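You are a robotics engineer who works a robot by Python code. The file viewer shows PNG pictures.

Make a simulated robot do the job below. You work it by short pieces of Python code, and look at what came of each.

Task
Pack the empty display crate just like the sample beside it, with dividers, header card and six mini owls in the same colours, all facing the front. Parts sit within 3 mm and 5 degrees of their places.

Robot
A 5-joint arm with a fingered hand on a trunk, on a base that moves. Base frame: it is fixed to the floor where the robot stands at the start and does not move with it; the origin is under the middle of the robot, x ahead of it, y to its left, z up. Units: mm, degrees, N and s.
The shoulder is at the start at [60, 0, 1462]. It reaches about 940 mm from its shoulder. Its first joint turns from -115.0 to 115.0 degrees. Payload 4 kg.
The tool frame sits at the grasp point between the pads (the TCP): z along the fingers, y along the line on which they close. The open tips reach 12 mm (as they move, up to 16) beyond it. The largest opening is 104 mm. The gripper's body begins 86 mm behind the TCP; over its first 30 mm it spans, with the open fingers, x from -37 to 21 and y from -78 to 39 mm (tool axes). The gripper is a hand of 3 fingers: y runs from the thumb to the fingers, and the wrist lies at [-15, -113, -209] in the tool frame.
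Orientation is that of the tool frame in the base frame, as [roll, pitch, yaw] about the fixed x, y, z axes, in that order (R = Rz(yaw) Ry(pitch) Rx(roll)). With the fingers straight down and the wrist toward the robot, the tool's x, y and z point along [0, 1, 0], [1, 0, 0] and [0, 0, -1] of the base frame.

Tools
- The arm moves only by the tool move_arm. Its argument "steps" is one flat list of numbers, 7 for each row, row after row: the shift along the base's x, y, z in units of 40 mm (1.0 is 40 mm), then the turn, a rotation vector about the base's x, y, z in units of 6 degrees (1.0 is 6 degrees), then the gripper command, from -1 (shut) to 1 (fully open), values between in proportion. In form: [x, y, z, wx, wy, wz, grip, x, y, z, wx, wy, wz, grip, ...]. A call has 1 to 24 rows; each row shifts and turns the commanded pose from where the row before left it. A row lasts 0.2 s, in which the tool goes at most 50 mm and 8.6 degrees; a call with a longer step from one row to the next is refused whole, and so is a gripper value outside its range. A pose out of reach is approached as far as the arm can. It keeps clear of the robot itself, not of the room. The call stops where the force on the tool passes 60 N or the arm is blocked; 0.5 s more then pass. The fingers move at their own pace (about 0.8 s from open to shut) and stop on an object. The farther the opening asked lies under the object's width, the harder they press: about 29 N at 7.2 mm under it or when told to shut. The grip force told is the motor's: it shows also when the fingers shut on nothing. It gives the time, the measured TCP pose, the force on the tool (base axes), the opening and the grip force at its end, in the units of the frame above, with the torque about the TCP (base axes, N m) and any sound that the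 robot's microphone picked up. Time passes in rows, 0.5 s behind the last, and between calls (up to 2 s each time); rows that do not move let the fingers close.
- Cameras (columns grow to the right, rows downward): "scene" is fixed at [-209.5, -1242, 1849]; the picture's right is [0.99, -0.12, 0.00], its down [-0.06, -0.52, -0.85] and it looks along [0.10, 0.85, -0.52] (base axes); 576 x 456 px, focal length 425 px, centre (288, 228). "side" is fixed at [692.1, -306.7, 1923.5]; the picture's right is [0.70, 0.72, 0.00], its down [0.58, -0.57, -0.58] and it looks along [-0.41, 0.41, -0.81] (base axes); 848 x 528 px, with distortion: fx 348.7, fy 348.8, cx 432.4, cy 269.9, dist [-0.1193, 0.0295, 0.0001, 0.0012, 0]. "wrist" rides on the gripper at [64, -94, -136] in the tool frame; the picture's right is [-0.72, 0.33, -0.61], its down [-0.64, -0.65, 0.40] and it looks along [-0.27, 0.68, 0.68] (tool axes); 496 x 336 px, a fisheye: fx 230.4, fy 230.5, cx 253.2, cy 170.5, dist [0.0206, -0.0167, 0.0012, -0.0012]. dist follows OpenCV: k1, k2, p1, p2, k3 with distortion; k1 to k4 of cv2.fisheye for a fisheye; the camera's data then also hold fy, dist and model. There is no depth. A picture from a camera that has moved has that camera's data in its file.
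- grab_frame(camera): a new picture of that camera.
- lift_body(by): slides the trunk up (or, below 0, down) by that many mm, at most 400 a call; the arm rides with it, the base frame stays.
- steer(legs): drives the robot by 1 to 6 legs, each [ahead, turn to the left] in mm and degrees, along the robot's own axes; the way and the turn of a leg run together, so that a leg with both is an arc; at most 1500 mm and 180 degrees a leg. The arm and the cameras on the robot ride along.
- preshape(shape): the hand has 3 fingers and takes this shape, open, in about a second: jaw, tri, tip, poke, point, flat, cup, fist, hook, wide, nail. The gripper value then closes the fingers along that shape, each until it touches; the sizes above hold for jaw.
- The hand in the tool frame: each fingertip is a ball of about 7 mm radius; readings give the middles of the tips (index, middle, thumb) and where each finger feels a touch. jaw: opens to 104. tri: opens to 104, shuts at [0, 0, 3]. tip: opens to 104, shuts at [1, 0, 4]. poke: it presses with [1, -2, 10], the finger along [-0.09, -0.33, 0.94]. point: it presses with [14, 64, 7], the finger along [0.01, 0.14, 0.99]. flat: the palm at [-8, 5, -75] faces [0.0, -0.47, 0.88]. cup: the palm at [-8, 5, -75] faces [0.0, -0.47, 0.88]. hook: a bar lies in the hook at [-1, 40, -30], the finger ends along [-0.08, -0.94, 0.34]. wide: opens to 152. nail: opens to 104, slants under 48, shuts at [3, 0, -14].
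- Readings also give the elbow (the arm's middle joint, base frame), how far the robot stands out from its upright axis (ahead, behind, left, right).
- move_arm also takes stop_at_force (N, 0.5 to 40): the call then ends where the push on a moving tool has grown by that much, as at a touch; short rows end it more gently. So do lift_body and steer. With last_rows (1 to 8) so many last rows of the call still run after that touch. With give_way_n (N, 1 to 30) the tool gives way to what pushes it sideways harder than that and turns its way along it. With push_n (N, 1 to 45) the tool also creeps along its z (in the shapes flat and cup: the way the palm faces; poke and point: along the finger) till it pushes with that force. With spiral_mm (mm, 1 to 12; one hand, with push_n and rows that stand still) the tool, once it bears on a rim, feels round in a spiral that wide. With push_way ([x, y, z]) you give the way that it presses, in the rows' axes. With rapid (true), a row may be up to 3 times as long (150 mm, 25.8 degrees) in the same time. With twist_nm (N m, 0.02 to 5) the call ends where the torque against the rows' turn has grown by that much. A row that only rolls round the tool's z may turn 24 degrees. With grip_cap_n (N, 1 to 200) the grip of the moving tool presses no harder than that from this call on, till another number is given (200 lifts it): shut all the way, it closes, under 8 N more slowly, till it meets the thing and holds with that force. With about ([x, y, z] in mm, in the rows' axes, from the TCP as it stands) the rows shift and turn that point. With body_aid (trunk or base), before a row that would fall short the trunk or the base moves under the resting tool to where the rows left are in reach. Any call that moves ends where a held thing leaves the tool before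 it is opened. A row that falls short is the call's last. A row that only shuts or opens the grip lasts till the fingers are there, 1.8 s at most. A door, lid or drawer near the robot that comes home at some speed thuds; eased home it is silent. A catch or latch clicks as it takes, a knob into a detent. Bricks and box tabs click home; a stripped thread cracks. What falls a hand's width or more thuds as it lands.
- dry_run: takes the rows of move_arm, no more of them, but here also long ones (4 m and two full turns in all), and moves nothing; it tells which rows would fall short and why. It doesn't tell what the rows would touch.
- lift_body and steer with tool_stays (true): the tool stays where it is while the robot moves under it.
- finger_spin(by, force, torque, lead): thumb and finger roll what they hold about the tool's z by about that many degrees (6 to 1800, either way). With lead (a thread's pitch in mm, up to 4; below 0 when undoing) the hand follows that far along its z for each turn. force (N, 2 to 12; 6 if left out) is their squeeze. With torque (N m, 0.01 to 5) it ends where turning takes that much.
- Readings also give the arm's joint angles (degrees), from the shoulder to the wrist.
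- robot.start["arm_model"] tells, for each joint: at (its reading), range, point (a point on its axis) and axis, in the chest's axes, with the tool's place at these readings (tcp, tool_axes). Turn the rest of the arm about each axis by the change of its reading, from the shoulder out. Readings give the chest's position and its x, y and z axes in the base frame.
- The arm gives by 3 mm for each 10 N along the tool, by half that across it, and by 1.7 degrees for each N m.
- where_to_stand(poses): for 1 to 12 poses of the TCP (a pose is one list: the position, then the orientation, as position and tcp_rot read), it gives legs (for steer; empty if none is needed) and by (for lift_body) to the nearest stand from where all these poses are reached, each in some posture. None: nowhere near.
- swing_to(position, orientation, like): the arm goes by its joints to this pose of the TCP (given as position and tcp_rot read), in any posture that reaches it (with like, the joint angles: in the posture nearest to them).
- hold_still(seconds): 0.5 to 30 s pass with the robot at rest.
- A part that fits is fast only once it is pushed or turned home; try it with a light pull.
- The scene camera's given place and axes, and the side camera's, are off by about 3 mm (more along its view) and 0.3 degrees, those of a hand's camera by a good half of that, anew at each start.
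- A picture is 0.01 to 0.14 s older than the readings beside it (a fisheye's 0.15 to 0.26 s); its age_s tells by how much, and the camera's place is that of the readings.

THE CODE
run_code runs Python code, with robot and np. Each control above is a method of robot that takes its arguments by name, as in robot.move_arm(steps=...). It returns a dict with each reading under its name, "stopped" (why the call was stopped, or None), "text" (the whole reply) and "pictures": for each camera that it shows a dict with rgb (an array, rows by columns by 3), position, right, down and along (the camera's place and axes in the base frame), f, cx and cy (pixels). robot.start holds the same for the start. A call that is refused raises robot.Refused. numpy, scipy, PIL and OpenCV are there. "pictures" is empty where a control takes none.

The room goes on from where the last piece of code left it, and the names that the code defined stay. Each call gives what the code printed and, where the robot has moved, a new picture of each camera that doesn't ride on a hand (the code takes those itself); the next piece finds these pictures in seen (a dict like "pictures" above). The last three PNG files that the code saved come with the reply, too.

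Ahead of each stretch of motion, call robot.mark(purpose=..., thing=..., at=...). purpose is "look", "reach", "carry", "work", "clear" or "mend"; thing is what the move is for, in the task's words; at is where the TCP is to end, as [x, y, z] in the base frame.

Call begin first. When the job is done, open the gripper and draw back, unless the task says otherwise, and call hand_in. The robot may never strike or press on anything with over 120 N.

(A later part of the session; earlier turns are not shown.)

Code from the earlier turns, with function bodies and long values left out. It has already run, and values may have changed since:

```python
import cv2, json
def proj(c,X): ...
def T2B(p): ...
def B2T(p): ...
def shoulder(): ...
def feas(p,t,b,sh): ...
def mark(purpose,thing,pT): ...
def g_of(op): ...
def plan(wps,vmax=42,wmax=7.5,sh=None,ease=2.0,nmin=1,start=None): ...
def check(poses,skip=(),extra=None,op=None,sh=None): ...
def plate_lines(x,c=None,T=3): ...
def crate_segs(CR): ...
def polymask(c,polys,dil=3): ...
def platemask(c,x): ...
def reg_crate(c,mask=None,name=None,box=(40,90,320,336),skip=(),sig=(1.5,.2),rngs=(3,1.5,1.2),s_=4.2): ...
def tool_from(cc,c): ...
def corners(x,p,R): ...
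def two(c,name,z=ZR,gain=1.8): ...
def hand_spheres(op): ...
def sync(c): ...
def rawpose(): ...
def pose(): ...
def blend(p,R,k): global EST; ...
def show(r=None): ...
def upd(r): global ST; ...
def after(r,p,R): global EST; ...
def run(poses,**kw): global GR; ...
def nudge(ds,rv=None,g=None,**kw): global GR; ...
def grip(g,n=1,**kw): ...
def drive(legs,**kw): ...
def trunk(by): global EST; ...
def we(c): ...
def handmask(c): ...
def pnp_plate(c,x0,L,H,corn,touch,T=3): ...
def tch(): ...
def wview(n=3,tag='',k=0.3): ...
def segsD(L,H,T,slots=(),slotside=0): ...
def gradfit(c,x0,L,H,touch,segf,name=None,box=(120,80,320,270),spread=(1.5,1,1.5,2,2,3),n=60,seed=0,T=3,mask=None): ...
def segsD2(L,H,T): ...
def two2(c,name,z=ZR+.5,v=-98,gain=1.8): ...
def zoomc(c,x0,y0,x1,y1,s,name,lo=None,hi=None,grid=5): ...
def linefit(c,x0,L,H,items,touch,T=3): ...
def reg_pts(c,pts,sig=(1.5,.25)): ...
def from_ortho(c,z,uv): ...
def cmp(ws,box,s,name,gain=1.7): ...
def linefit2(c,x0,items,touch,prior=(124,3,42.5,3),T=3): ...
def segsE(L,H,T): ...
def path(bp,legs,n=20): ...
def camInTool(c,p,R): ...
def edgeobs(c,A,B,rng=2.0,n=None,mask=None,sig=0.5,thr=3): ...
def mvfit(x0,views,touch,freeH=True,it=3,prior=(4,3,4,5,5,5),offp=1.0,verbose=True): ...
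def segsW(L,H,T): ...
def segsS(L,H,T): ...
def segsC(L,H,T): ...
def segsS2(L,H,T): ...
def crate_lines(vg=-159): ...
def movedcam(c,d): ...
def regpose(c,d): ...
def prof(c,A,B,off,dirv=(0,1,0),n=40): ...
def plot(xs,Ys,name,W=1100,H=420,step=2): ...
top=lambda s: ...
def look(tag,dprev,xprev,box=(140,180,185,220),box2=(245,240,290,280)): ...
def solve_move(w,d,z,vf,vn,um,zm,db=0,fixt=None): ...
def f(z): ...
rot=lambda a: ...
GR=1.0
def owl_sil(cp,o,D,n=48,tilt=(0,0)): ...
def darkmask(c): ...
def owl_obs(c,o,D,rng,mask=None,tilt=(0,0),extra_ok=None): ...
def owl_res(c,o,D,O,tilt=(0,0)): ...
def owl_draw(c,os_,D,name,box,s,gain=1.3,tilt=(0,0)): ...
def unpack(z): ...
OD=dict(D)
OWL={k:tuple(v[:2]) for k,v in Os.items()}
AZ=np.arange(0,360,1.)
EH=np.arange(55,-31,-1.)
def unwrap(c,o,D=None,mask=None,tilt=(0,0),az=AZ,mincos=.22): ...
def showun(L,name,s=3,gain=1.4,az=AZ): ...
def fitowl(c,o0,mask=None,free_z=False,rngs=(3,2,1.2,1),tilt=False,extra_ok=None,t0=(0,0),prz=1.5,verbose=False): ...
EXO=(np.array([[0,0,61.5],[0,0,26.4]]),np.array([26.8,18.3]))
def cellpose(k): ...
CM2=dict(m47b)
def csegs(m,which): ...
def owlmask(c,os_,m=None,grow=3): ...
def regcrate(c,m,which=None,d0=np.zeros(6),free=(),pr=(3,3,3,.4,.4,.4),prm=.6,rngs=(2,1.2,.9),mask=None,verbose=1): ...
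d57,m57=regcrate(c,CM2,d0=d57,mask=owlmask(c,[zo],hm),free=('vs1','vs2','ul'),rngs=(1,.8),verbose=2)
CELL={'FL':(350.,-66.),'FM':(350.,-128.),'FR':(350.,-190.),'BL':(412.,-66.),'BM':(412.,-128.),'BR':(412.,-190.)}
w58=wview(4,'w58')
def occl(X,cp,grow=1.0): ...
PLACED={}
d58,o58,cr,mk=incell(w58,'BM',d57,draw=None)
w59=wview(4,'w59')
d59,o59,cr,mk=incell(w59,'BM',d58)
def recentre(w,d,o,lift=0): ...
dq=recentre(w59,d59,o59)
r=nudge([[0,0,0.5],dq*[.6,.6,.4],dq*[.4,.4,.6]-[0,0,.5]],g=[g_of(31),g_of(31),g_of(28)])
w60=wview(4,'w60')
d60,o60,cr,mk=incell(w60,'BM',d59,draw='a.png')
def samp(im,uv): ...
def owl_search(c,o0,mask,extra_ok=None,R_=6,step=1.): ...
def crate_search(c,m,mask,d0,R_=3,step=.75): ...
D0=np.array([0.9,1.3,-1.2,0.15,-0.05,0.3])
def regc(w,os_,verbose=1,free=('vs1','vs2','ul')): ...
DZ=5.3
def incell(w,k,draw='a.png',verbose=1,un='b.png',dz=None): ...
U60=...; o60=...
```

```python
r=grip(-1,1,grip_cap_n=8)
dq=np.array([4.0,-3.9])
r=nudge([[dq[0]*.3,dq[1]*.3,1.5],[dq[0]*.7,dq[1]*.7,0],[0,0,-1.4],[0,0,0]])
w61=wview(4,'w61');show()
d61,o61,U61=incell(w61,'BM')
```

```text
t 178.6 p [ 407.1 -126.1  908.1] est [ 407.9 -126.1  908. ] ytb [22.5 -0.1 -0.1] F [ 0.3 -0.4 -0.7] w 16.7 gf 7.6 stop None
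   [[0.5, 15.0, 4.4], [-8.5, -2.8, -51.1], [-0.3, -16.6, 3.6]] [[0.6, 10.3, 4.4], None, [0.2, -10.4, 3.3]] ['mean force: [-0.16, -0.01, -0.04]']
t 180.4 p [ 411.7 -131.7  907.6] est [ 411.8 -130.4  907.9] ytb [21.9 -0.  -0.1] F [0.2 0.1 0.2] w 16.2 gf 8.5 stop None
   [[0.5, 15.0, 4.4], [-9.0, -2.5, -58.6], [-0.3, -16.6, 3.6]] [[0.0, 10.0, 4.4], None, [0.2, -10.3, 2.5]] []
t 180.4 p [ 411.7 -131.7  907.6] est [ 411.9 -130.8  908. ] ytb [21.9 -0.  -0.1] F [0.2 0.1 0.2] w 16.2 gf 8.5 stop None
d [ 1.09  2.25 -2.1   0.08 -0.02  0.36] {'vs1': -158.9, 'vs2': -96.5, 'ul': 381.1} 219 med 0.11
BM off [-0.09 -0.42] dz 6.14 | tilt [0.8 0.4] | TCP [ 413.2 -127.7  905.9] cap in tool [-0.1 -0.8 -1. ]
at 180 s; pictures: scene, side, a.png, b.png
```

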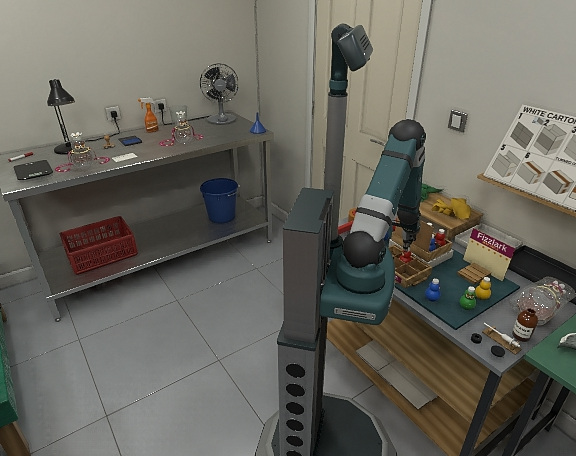

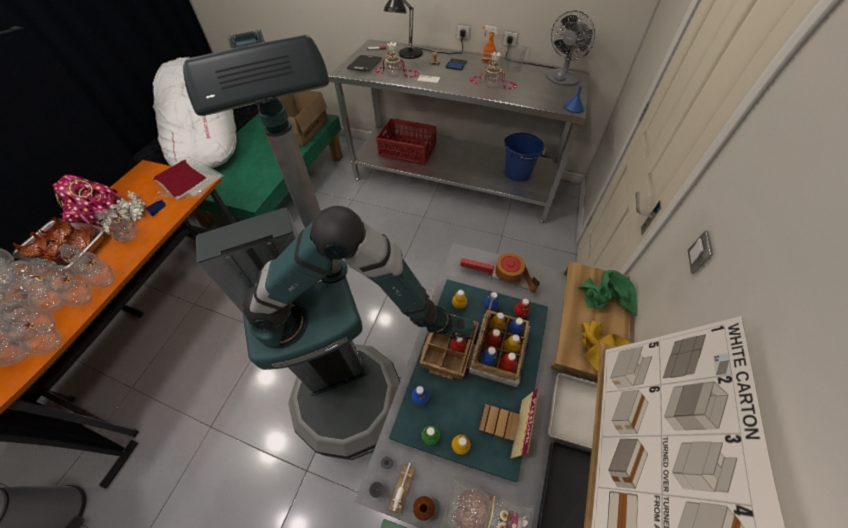

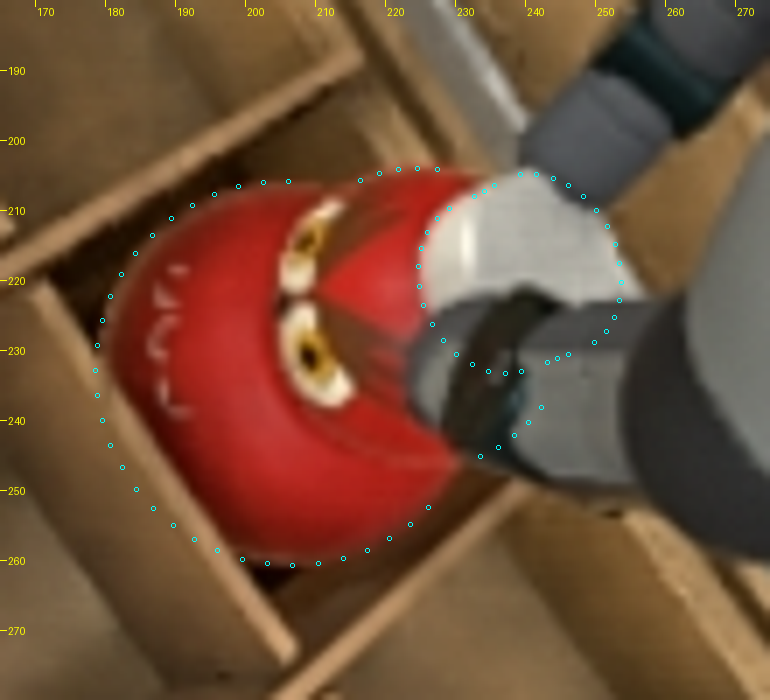

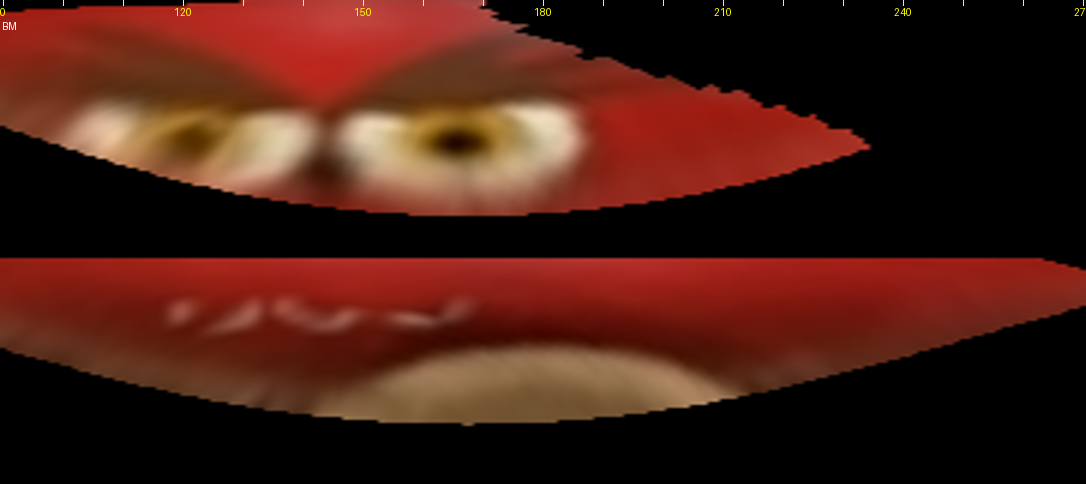

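```python
mark('work','red owl',pose()[0])
def spin(by,force=4):
    global GR
    r=upd(robot.finger_spin(by=by,force=force));show();print('  ',r['fingertips'],[l for l in r['text'].split('\n') if l.startswith(('fingers rolled','strokes','stop'))],r['stopped']);GR=g_of(r['gripper_width']);return r
r=spin(-18)
w62=wview(4,'w62')
d62,o62,U62=incell(w62,'BM')
```

```text
t 187.3 p [ 411.7 -131.6  907.5] est [ 411.9 -130.8  908. ] ytb [21.9 -0.  -0.1] F [-0.2 -0.4 -0.5] w 24.6 gf 0.0 stop None
   [[0.3, 18.4, 4.3], [-8.6, -2.1, -50.5], [0.9, -20.0, 3.2]] ['fingers rolled: -19.0', 'strokes: 3'] None
d [ 0.67  1.91 -2.35  0.06 -0.02  0.32] {'vs1': -159.4, 'vs2': -96.6, 'ul': 381.1} 220 med 0.1
BM off [ 0.79 -2.73] dz 6.13 | tilt [0.2 0. ] | TCP [ 412.8 -128.3  905.7] cap in tool [-2.2 -0.8 -1.2]
at 187 s; pictures: scene, side, a.png, b.png
```

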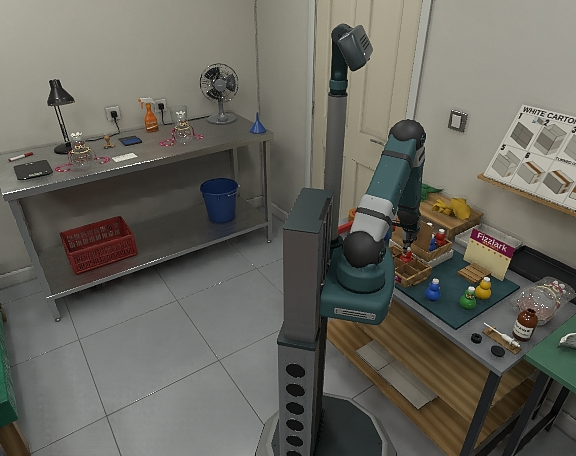

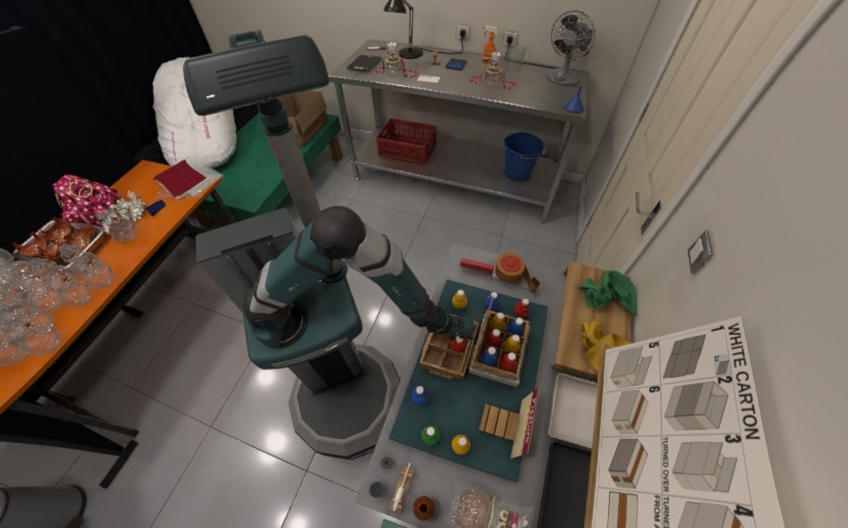

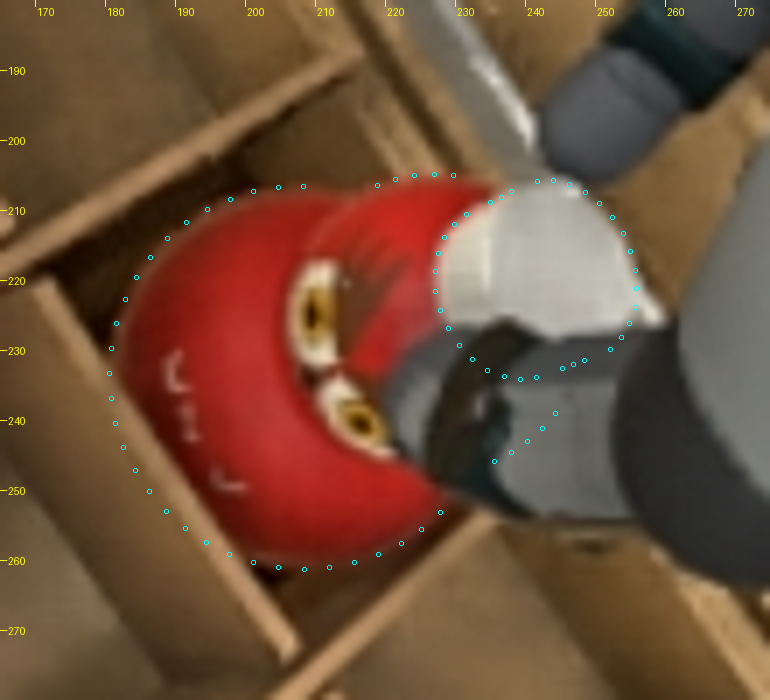

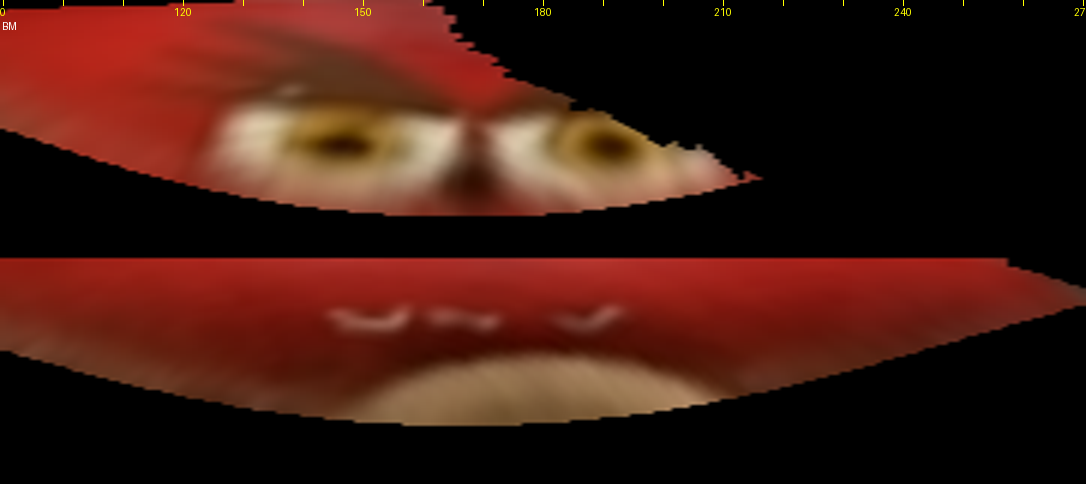

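```python
def toolx(): return pose()[1][:,0]*[1,1,0]
def regrip_shift(w,d,o,k,pre,lift=1.2):
    dq=recentre(w,d,o);dq[2]=0;print('recentre',dq.round(1))
    if np.linalg.norm(dq)>1.2: nudge([dq],g=GR)
    grip(-1,1,grip_cap_n=8)
    dq=np.r_[np.array(CELL[k])-o[:2],0]+pre*toolx();print('shift',dq.round(1))
    nudge([dq*.4+[0,0,lift],dq*.6-[0,0,lift]])
GR=g_of(25)
regrip_shift(w62,d62,o62,'BM',1.2)
w63=wview(4,'w63');d63,o63,U63=incell(w63,'BM')
```

```text
recentre [ 0.9 -2.2  0. ]
t 187.9 p [ 413.  -133.   906.7] est [ 412.9 -133.2  907.7] ytb [21.3 -0.2 -0.1] F [-0.7  0.2 -0.2] w 24.6 gf 0.1 stop None
   [[-0.5, 20.1, 3.6], [-9.7, -2.8, -47.0], [-0.4, -20.0, 2.9]] None []
t 189.2 p [ 412.9 -133.   906.5] est [ 412.9 -133.1  907.4] ytb [21.5  0.  -0.1] F [-0.7  0.6  0.2] w 18.5 gf 7.8 stop None
   [[0.1, 15.3, 2.3], [-8.2, -3.2, -52.5], [0.3, -14.4, 3.2]] [[-0.8, 9.9, 4.1], None, [-1.3, -9.4, 3.1]] ['mean force: [-0.19, 0.21, 0.03]']
shift [-1.2  3.9  0. ]
t 190.1 p [ 412.1 -130.4  908.2] est [ 411.8 -129.6  907.6] ytb [22.   0.1 -0.2] F [-0.1 -1.  -0.2] w 18.5 gf 8.1 stop None
   [[0.1, 15.3, 2.3], [-7.9, -2.8, -59.0], [0.3, -14.4, 3.2]] [[-0.7, 10.3, 3.6], None, [-0.8, -9.1, 2.9]] []
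d [ 0.15  1.83 -1.03  0.1  -0.02  0.27] {'vs1': -159.4, 'vs2': -96.6, 'ul': 381.1} 222 med 0.1
BM off [-1.15  0.57] dz 8.1 | tilt [ 1.1 -0.2] | TCP [ 411.9 -127.1  907. ] cap in tool [-0.3 -0.5 -1.9]
at 190 s; pictures: scene, side, a.png, b.png
```

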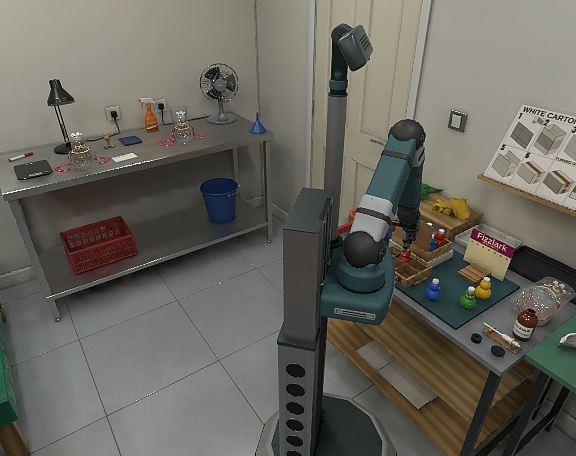

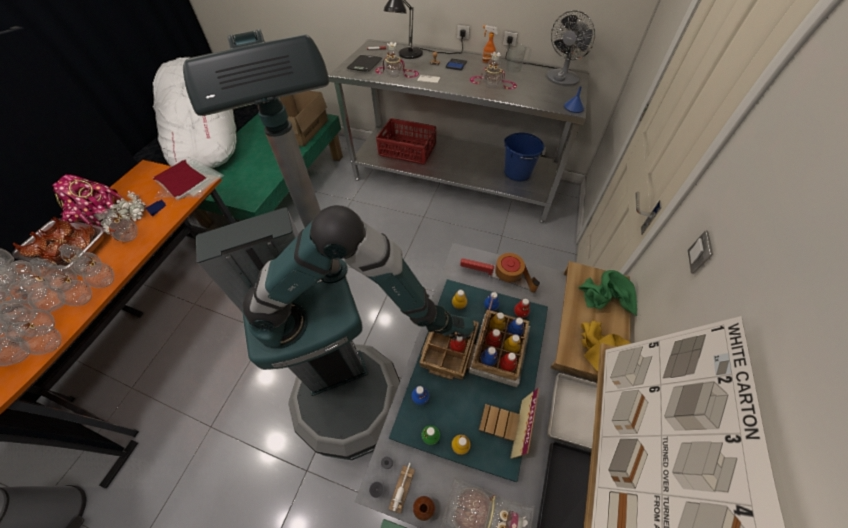

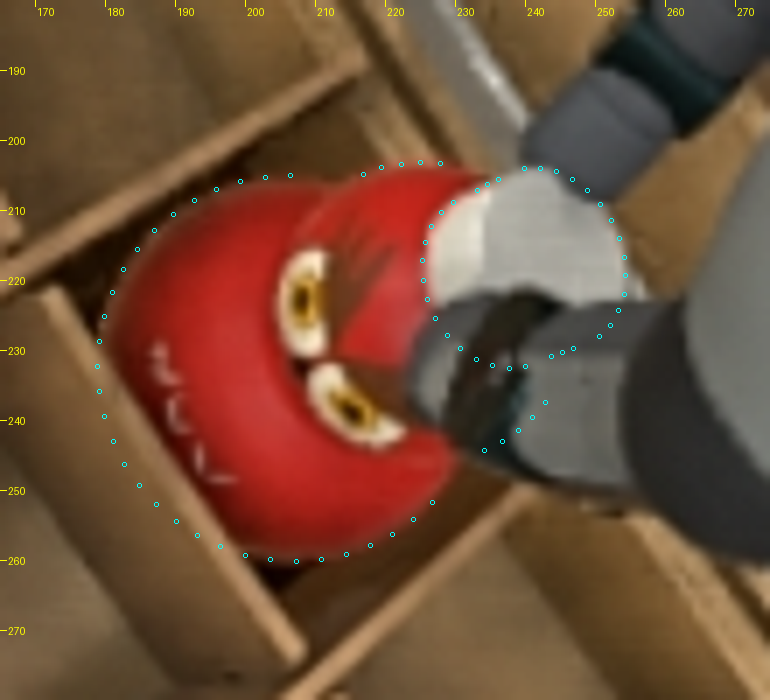

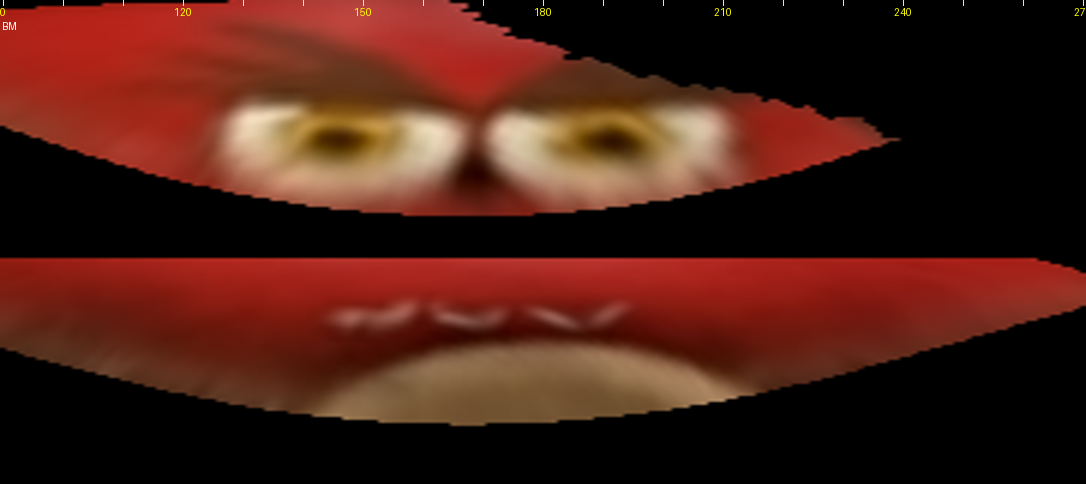

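```python
r=spin(-8)
w64=wview(4,'w64');d64,o64,U64=incell(w64,'BM')
```

```text
t 193.1 p [ 412.2 -130.4  908.2] est [ 411.6 -129.6  908. ] ytb [22.   0.1 -0.2] F [-0.7 -0.2 -0.2] w 25.3 gf 0.1 stop None
   [[0.8, 18.6, 4.7], [-8.3, -3.0, -50.8], [-0.5, -19.4, 3.0]] ['fingers rolled: -6.0', 'strokes: 1'] None
d [ 0.39  2.04 -1.64  0.16 -0.    0.24] {'vs1': -159.4, 'vs2': -96.5, 'ul': 381.1} 221 med 0.1
BM off [-0.06  1.14] dz 5.93 | tilt [0.5 0.1] | TCP [ 411.9 -126.8  906.6] cap in tool [-0.1  0.3 -0.1]
at 193 s; pictures: scene, side, a.png, b.png
```

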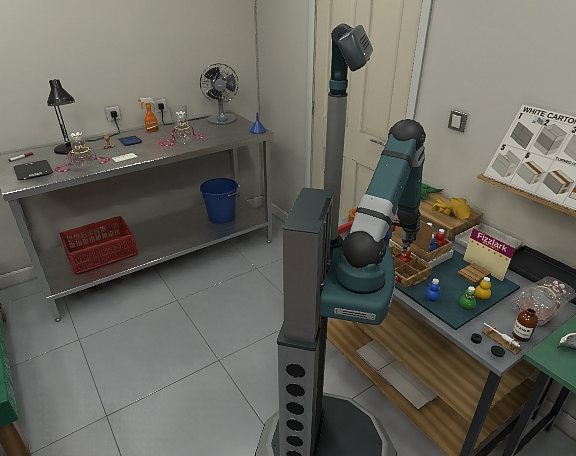

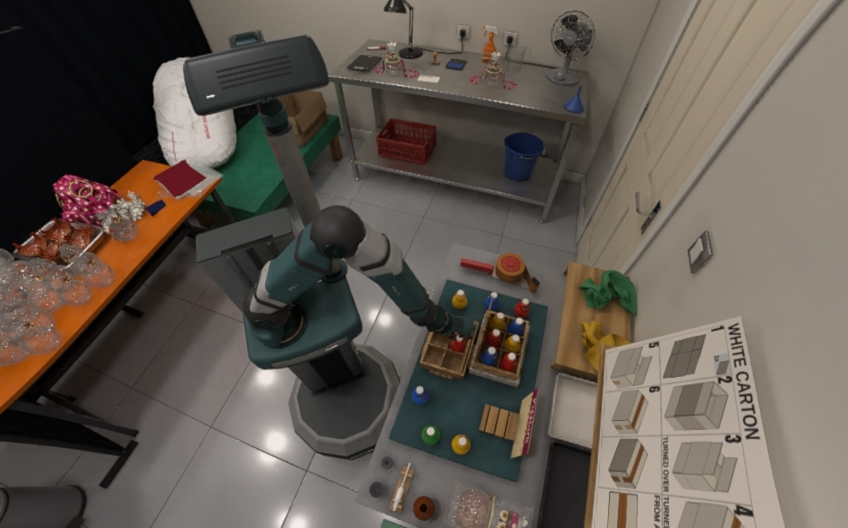

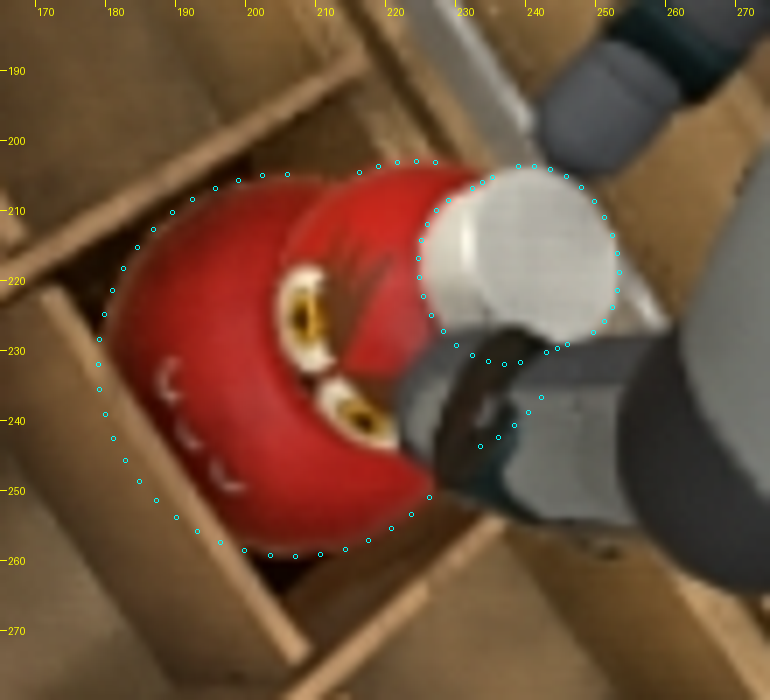

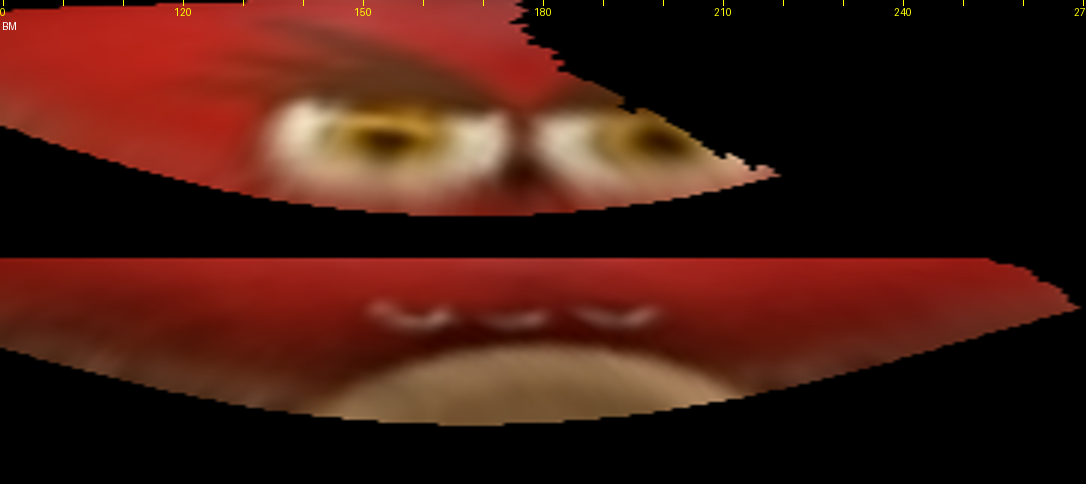

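```python
r=spin(-6)
w65=wview(4,'w65');d65,o65,U65=incell(w65,'BM')
```

```text
t 198.2 p [ 412.2 -130.4  908.2] est [ 411.4 -129.7  908.3] ytb [21.9 -0.  -0.1] F [-0.4  0.3  0.1] w 21.9 gf 0.1 stop None
   [[0.8, 17.4, 5.1], [-10.1, -3.2, -47.6], [0.2, -19.8, 2.2]] ['fingers rolled: -4.0', 'strokes: 1'] None
d [ 0.42  2.22 -1.92  0.12 -0.02  0.25] {'vs1': -159.4, 'vs2': -96.4, 'ul': 381.1} 221 med 0.09
BM off [-1.16 -0.08] dz 5.56 | tilt [0.4 0.1] | TCP [ 411.9 -126.7  906.6] cap in tool [-0.9 -1.3  0.3]
at 198 s; pictures: scene, side, a.png, b.png
```

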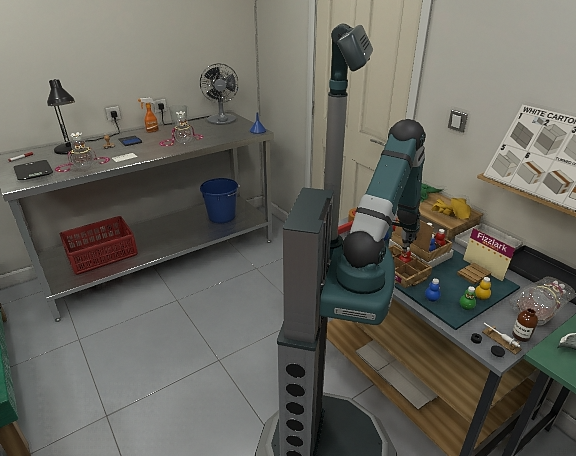

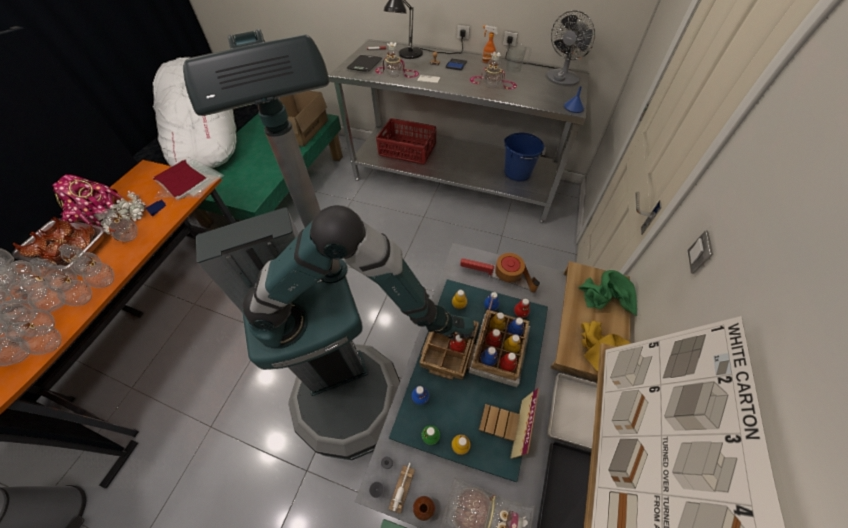

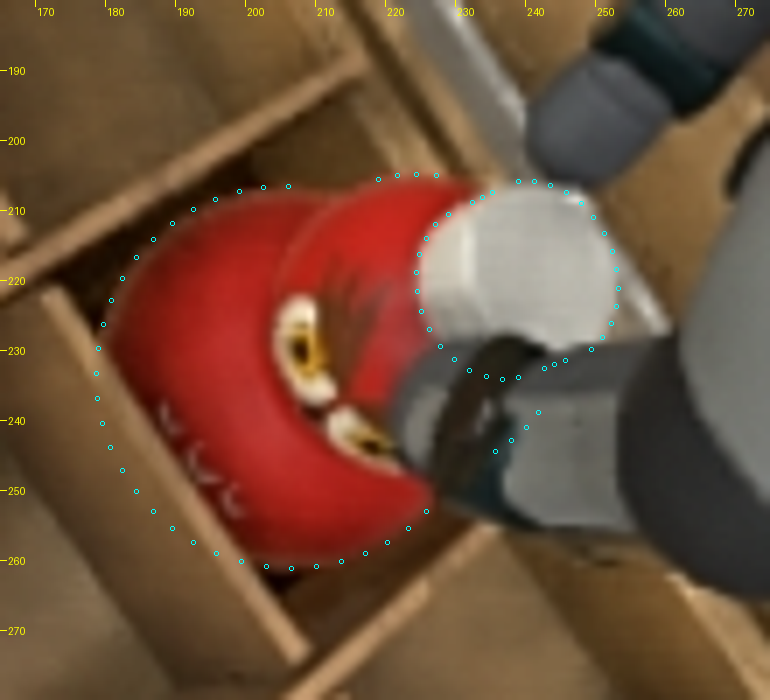

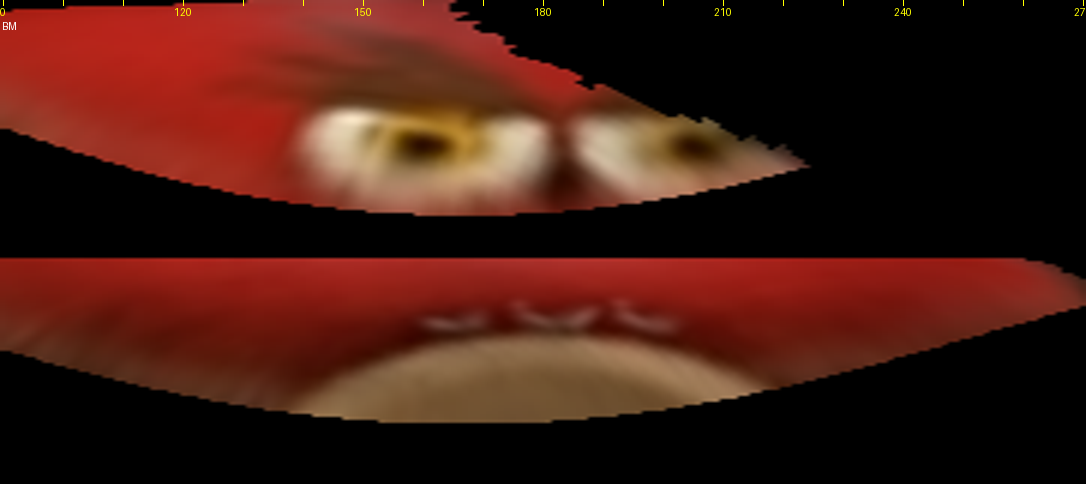

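```python
PLACED['BM']=o65;OWL['BM']=tuple(o65[:2])
# face template from the clear frontal view
def feat(U_):
    im,w=U_;f=im.min(-1)[:len(EH)];return f,w[:len(EH)]
f,w=feat(U63);az=np.arange(90,271.);dl=np.arange(-55,56.)
sh_=lambda A,a0,az: np.stack([np.interp(a0+dl,az,r,left=0,right=0) for r in A])
Tf,Tw=sh_(f,168.7,az),sh_(w,168.7,az);Tw=(Tw>.3)*Tw
TF=(Tf*Tw+(Tf*Tw)[:,::-1])/(Tw+Tw[:,::-1]+1e-6);TW=np.maximum(Tw,Tw[:,::-1])*((EH<=24)&(EH>=-14))[:,None]
def facing(U_,az=az,rng=None):
    f,w=feat(U_);out=[]
    for a in (np.arange(az[0]+10,az[-1]-10,.25) if rng is None else rng):
        F,W_=sh_(f,a,az),sh_(w,a,az)*(sh_((w>0)*1.,a,az)>.99);best=-1
        for de in(-3,-1.5,0,1.5,3):
            T_=np.stack([np.interp(np.arange(len(EH))+de,np.arange(len(EH)),TF[:,j]) for j in range(len(dl))],1) if de else TF
            ww=W_*TW;s=ww.sum()
            if s<150: continue
            a_=F-(F*ww).sum()/s;b_=T_-(T_*ww).sum()/s;best=max(best,(a_*b_*ww).sum()/np.sqrt((a_**2*ww).sum()*(b_**2*ww).sum()+1e-9))
        out.append((best,a))
    return max(out)
def facing2(U_,az=az):
    c_,a=facing(U_,az,np.arange(az[0]+10,az[-1]-10,3.));c_,a=facing(U_,az,np.arange(a-3,a+3.1,.25));return round(a,2),round(c_,2)
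print([facing2(U) for U in(U60,U61,U62,U63,U64,U65)])
def goto_owl(name,label,via,zpre=920.5):
    global GR
    p,R=pose();o=np.array(OWL[name])
    mark('clear',PREV,p+[0,0,25])
    wps=[(p[0],p[1],p[2]+1,0,0,g_of(29)),(p[0]-1,p[1],p[2]+16,0,0,g_of(31))]+[(*v,0,0,g_of(34)) for v in via]+[(o[0],o[1],zpre,0,0,g_of(36))]
    P=plan(wps[1:],vmax=40,ease=2.5);P=[(p,P[0][1] if False else feas(p,0,0,shoulder())[0],g_of(29))]+P
    check(P[3:]);return P
PREV='red owl'
P=goto_owl('yelR','yellow owl',[(410,-170,940),(450,-310,945),(498,-413,932)])
print([np.round(q[0]) for q in P])
```

```text
[(np.float64(144.0), np.float64(0.97)), (np.float64(143.75), np.float64(0.97)), (np.float64(168.75), np.float64(0.98)), (np.float64(168.75), np.float64(0.99)), (np.float64(176.5), np.float64(0.98)), (np.float64(183.25), np.float64(0.96))]
9 rows; clearance [(10.3, 'shdr', 'finger', 0), (11.5, 'yelR', 'tip', 8), (38.7, 'BM', 'tip', 0), (40.2, 'sowls', 'finger', 0), (42.5, 'bag', 'finger', 8), (47.9, 'sample', 'tip', 0)] wrist dist 443
[array([ 411., -130.,  909.]), array([ 411., -130.,  916.]), array([ 410., -141.,  934.]), array([ 410., -180.,  941.]), array([ 417., -219.,  943.]), array([ 430., -256.,  944.]), array([ 444., -293.,  945.]), array([ 458., -330.,  945.]), array([ 474., -365.,  942.]), array([ 492., -400.,  936.]), array([ 501., -419.,  927.]), array([ 503., -424.,  920.])]
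at 198 s; pictures: none, as the robot has not moved
```

```python
def precheck(name,draw='a.png'):
    w=wview(4,name);c=we(w);m=darkmask(w)
    o=owl_search(c,np.r_[OWL[name],0.6],m,R_=4);z=fitowl(c,o,m,free_z=True,verbose=True,rngs=(1.5,1.1,1),prz=.8)
    p,R=pose();cap=np.r_[z[:2],OD['zt']+z[2]];print('cap in tool',(R.T@(cap-p)).round(1))
    U_=unwrap(c,z[:3],mask=m);print('facing',facing2(U_,AZ))
    owl_draw(c,[z[:3]],OD,draw,(165,180,275,280),7)
    return w,cap-R@np.array([0.2,-0.7,-0.3])-p
mark('reach','yellow owl',np.r_[OWL['yelR'],901])
r=run(P+[P[-1]])
w66,dq=precheck('yelR');print(dq)
```

```text
t 201.2 p [ 504.2 -423.4  918.8] est [ 503.6 -423.6  920.1] ytb [-11.4   0.1   0.2] F [-0.5  0.1  0.2] w 36.6 gf 0.0 stop None
   [[-0.3, 25.1, 3.4], [-10.1, -3.2, -47.6], [0.0, -25.5, 2.8]] None []
owl [ 502.96 -424.38    0.98    0.      0.  ] 57 0.15
cap in tool [-1.1 -0.5 18.1]
facing (np.float64(92.0), np.float64(0.89))
[ 5.67192089e-03 -1.31172775e+00 -1.84349623e+01]
at 201 s; pictures: scene, side, a.png
```

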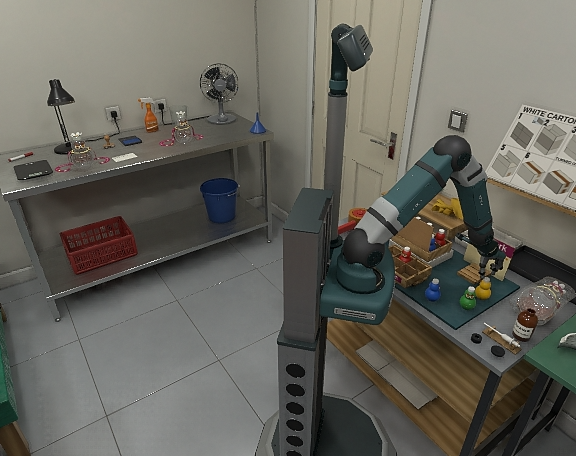

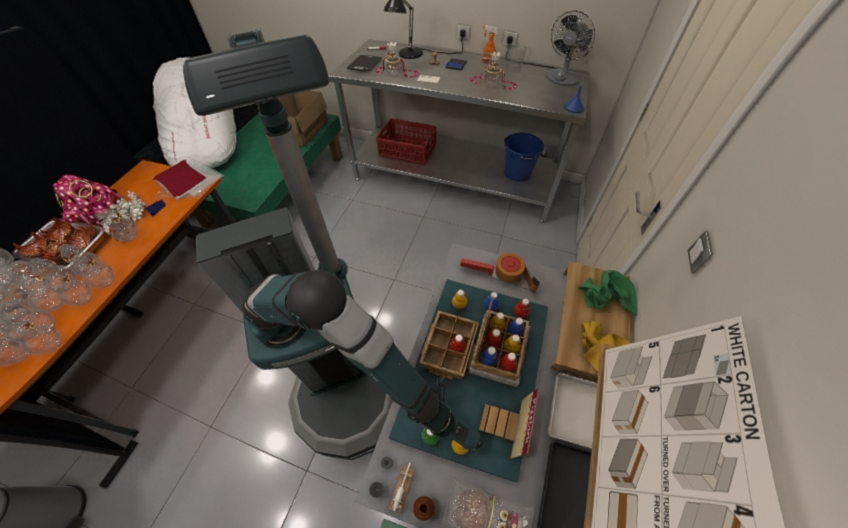

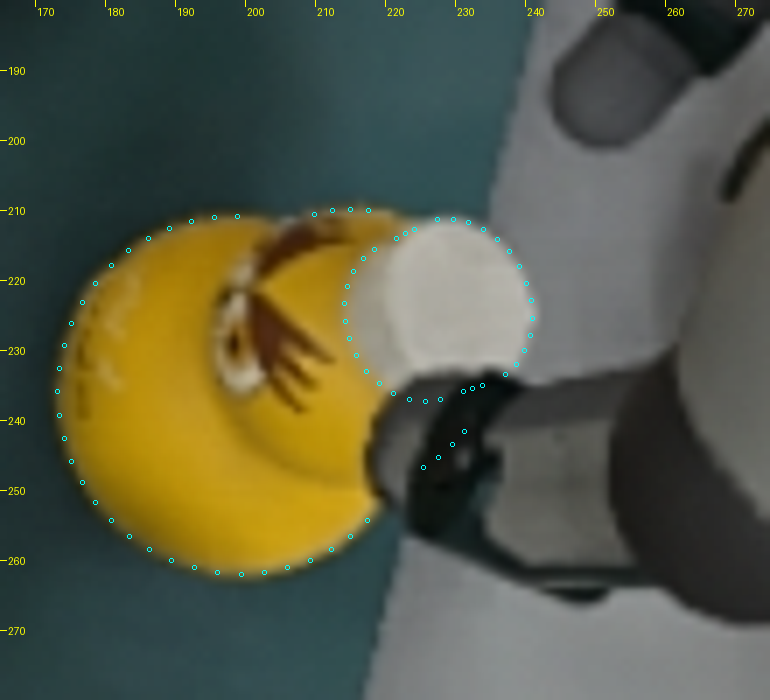

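```python
AOFF=np.array([0.1,-2.3])
def take(dq):
    nudge([dq*[.6,.6,.42],dq*[.4,.4,.4],dq*[0,0,.18]],g=[g_of(34),g_of(31),g_of(27)])
    r=grip(-1,1,grip_cap_n=8.5);assert 14<r['gripper_width']<21,r['gripper_width']
def carry(name,label,k,via,pre=0,zpre=951):
    del OWL[name];p,R=pose();q=np.array(CELL[k])+AOFF;q=q+pre*feas(np.r_[q,908],0,0,shoulder())[0][:2,0]
    wps=[(*v,0,0,-1) for v in via]+[(q[0],q[1],zpre,0,0,-1)]
    P=plan(wps,vmax=32,ease=3);check(P[1:],extra=EXO,op=18);return P,q
def overcell(k,pre):
    w=wview(4,k);c=we(w);p,R=pose();o0=np.array([p[0],p[1],p[2]+.5-OD['zt']])
    d,m,hm=regc(w,[o0+D0[:3]*[1,2,1]]+list(PLACED.values()));cr=movedcam(c,d);p_,R_=regpose(w,d)
    o=owl_search(cr,np.array([p_[0],p_[1],p_[2]+.6-OD['zt']]),hm,R_=3);z=fitowl(cr,o,hm,free_z=True,rngs=(1.5,1.1,1),prz=.6);zt=fitowl(cr,z[:3],hm,tilt=True,rngs=(1.2,1))
    U_=unwrap(cr,zt[:3],mask=hm,tilt=zt[3:])
    print('off',(z[:2]-CELL[k]).round(2),'dz',z[2].round(1),'tilt',zt[3:].round(1),'cap in tool',(R_.T@(np.r_[zt[:2],OD['zt']+zt[2]]-p_)).round(1),'facing',facing2(U_,AZ))
    owl_draw(cr,[z[:3]],OD,'a.png',(130,150,290,300),6,gain=1.5)
    return np.r_[np.array(CELL[k])-z[:2]+pre*toolx()[:2],5.9-z[2]]
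take(dq)
p,R=pose()
P,q=carry('yelR','yellow owl','BR',[(p[0]-2,p[1]+4,p[2]+22),(465,-335,953),(420,-240,961),(412,-198,957)],pre=1.6)
mark('carry','yellow owl',np.r_[q,908])
r=run(P+[P[-1]])
dq=overcell('BR',1.6);print(dq)
```

```text
t 202.2 p [ 503.8 -424.3  901.4] est [ 503.7 -424.6  901.5] ytb [-11.4   0.1   0.2] F [ 0.1  0.8 -0.3] w 30.3 gf 4.3 stop None
   [[1.3, 18.7, 3.6], [-9.8, -3.5, -48.4], [-0.1, -19.5, 1.6]] None []
t 203.5 p [ 503.9 -424.3  901.2] est [ 503.7 -424.5  901.4] ytb [-11.4   0.1   0.2] F [0.5 0.4 0.3] w 17.1 gf 8.6 stop None
   [[0.5, 15.2, 4.3], [-8.5, -2.9, -51.8], [0.2, -15.7, 1.8]] [[-0.3, 10.0, 4.0], None, [0.6, -9.7, 3.0]] ['mean force: [-0.02, 0.1, 0.03]']
11 rows; clearance [(13.8, 'shdr', 'finger', 10), (15.1, 'longin', 'held', 10), (15.8, 's1in', 'held', 10), (18.3, 'BM', 'held', 10), (19.8, 'crR', 'held', 8), (23.5, 'mat', 'held', 0)] wrist dist 441
t 206.4 p [ 411.6 -191.   951.6] est [ 411.7 -190.8  951.2] ytb [14.8 -0.1  0.4] F [-0.6  0.1  0.3] w 17.0 gf 9.0 stop None
   [[0.5, 15.2, 4.3], [-7.9, -1.9, -57.8], [0.2, -15.7, 1.8]] [[-0.7, 10.2, 4.6], None, [0.8, -10.8, 2.8]] []
d [ 0.98  1.01 -0.67  0.09  0.01  0.21] {'vs1': -159.3, 'vs2': -96.5, 'ul': 381.3} 232 med 0.09
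off [-1.19  1.63] dz 50.5 tilt [1.3 0.5] cap in tool [ 1.4  0.  -0.9] facing (np.float64(117.75), np.float64(0.92))
[  0.77663593  -0.08030927 -44.63487601]
at 206 s; pictures: scene, side, a.png
```

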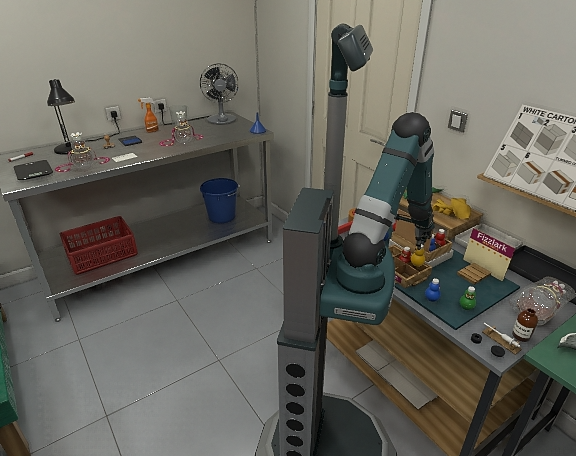

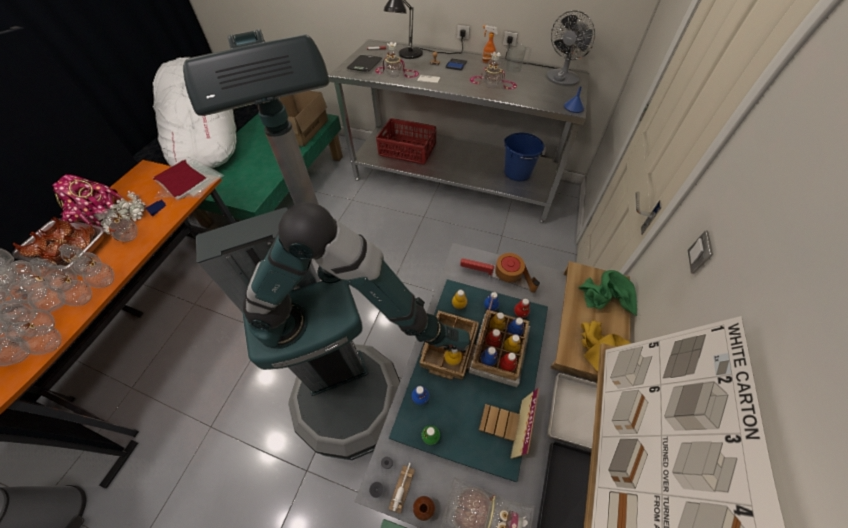

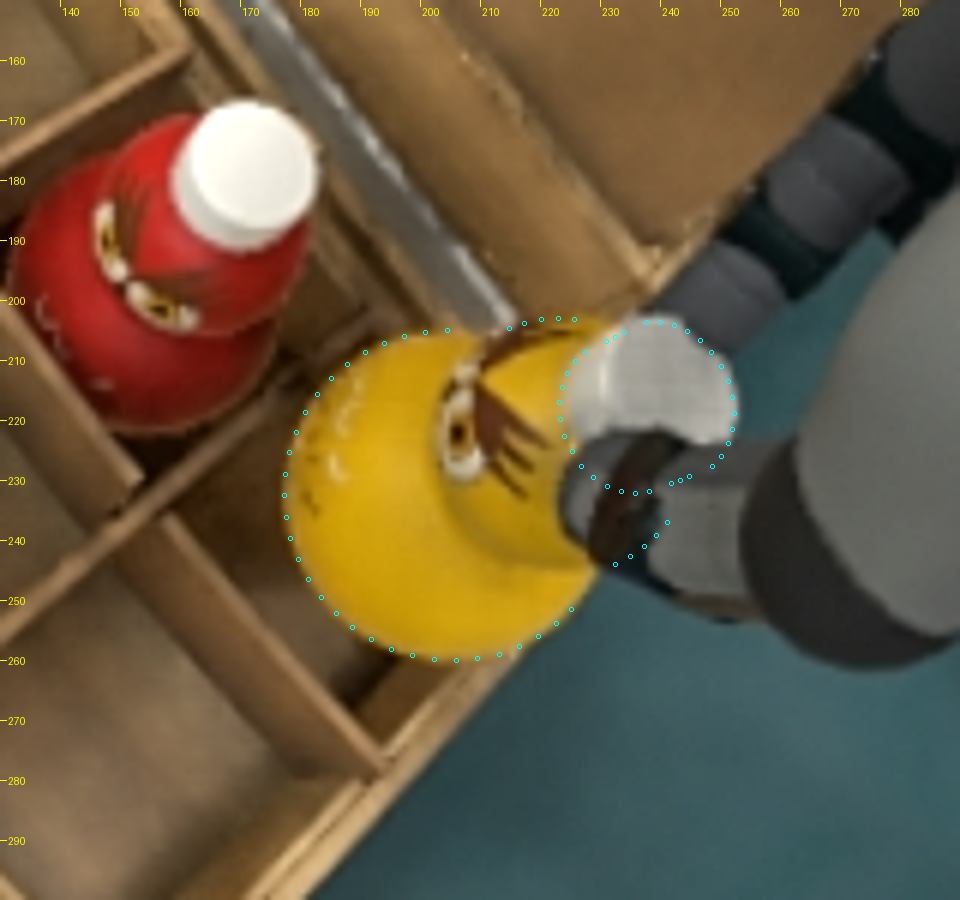

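```python
def lower(dq):
    z=dq[2]+0.2;h=np.r_[dq[:2],0]
    return nudge([h*.6+[0,0,z*.12],h*.4+[0,0,z*.24],[0,0,z*.28],[0,0,z*.2],[0,0,z*.11],[0,0,z*.05]])
lower(dq)
mark('work','yellow owl',pose()[0])
r=spin(-46)
w67=wview(4,'w67');d67,o67,U67=incell(w67,'BR');print(facing2(U67))
```

```text
t 208.0 p [ 413.1 -190.7  906.6] est [ 412.4 -190.9  906.7] ytb [14.8 -0.1  0.4] F [-0.6 -0.7  0.8] w 17.1 gf 8.5 stop None
   [[0.5, 15.2, 4.3], [-7.9, -1.9, -57.8], [0.2, -15.7, 1.8]] [[-0.1, 9.5, 4.4], None, [0.2, -10.5, 3.4]] []
t 214.9 p [ 413.1 -190.7  906.2] est [ 412.4 -190.9  906.7] ytb [14.8 -0.1  0.4] F [-0.1 -0.   0.1] w 26.1 gf 0.0 stop None
   [[-0.5, 18.9, 4.4], [-8.3, -2.0, -49.9], [0.3, -20.8, 1.5]] ['fingers rolled: -46.0', 'strokes: 3'] None
d [ 1.25  1.73 -2.    0.22  0.08  0.25] {'vs1': -159.4, 'vs2': -96.6, 'ul': 381.3} 218 med 0.11
BR off [ 0.86 -1.76] dz 5.01 | tilt [ 0.1 -0.2] | TCP [ 413.6 -188.2  904.1] cap in tool [-3.3 -1.6 -1.7]
(np.float64(187.5), np.float64(0.97))
at 215 s; pictures: scene, side, a.png, b.png
```

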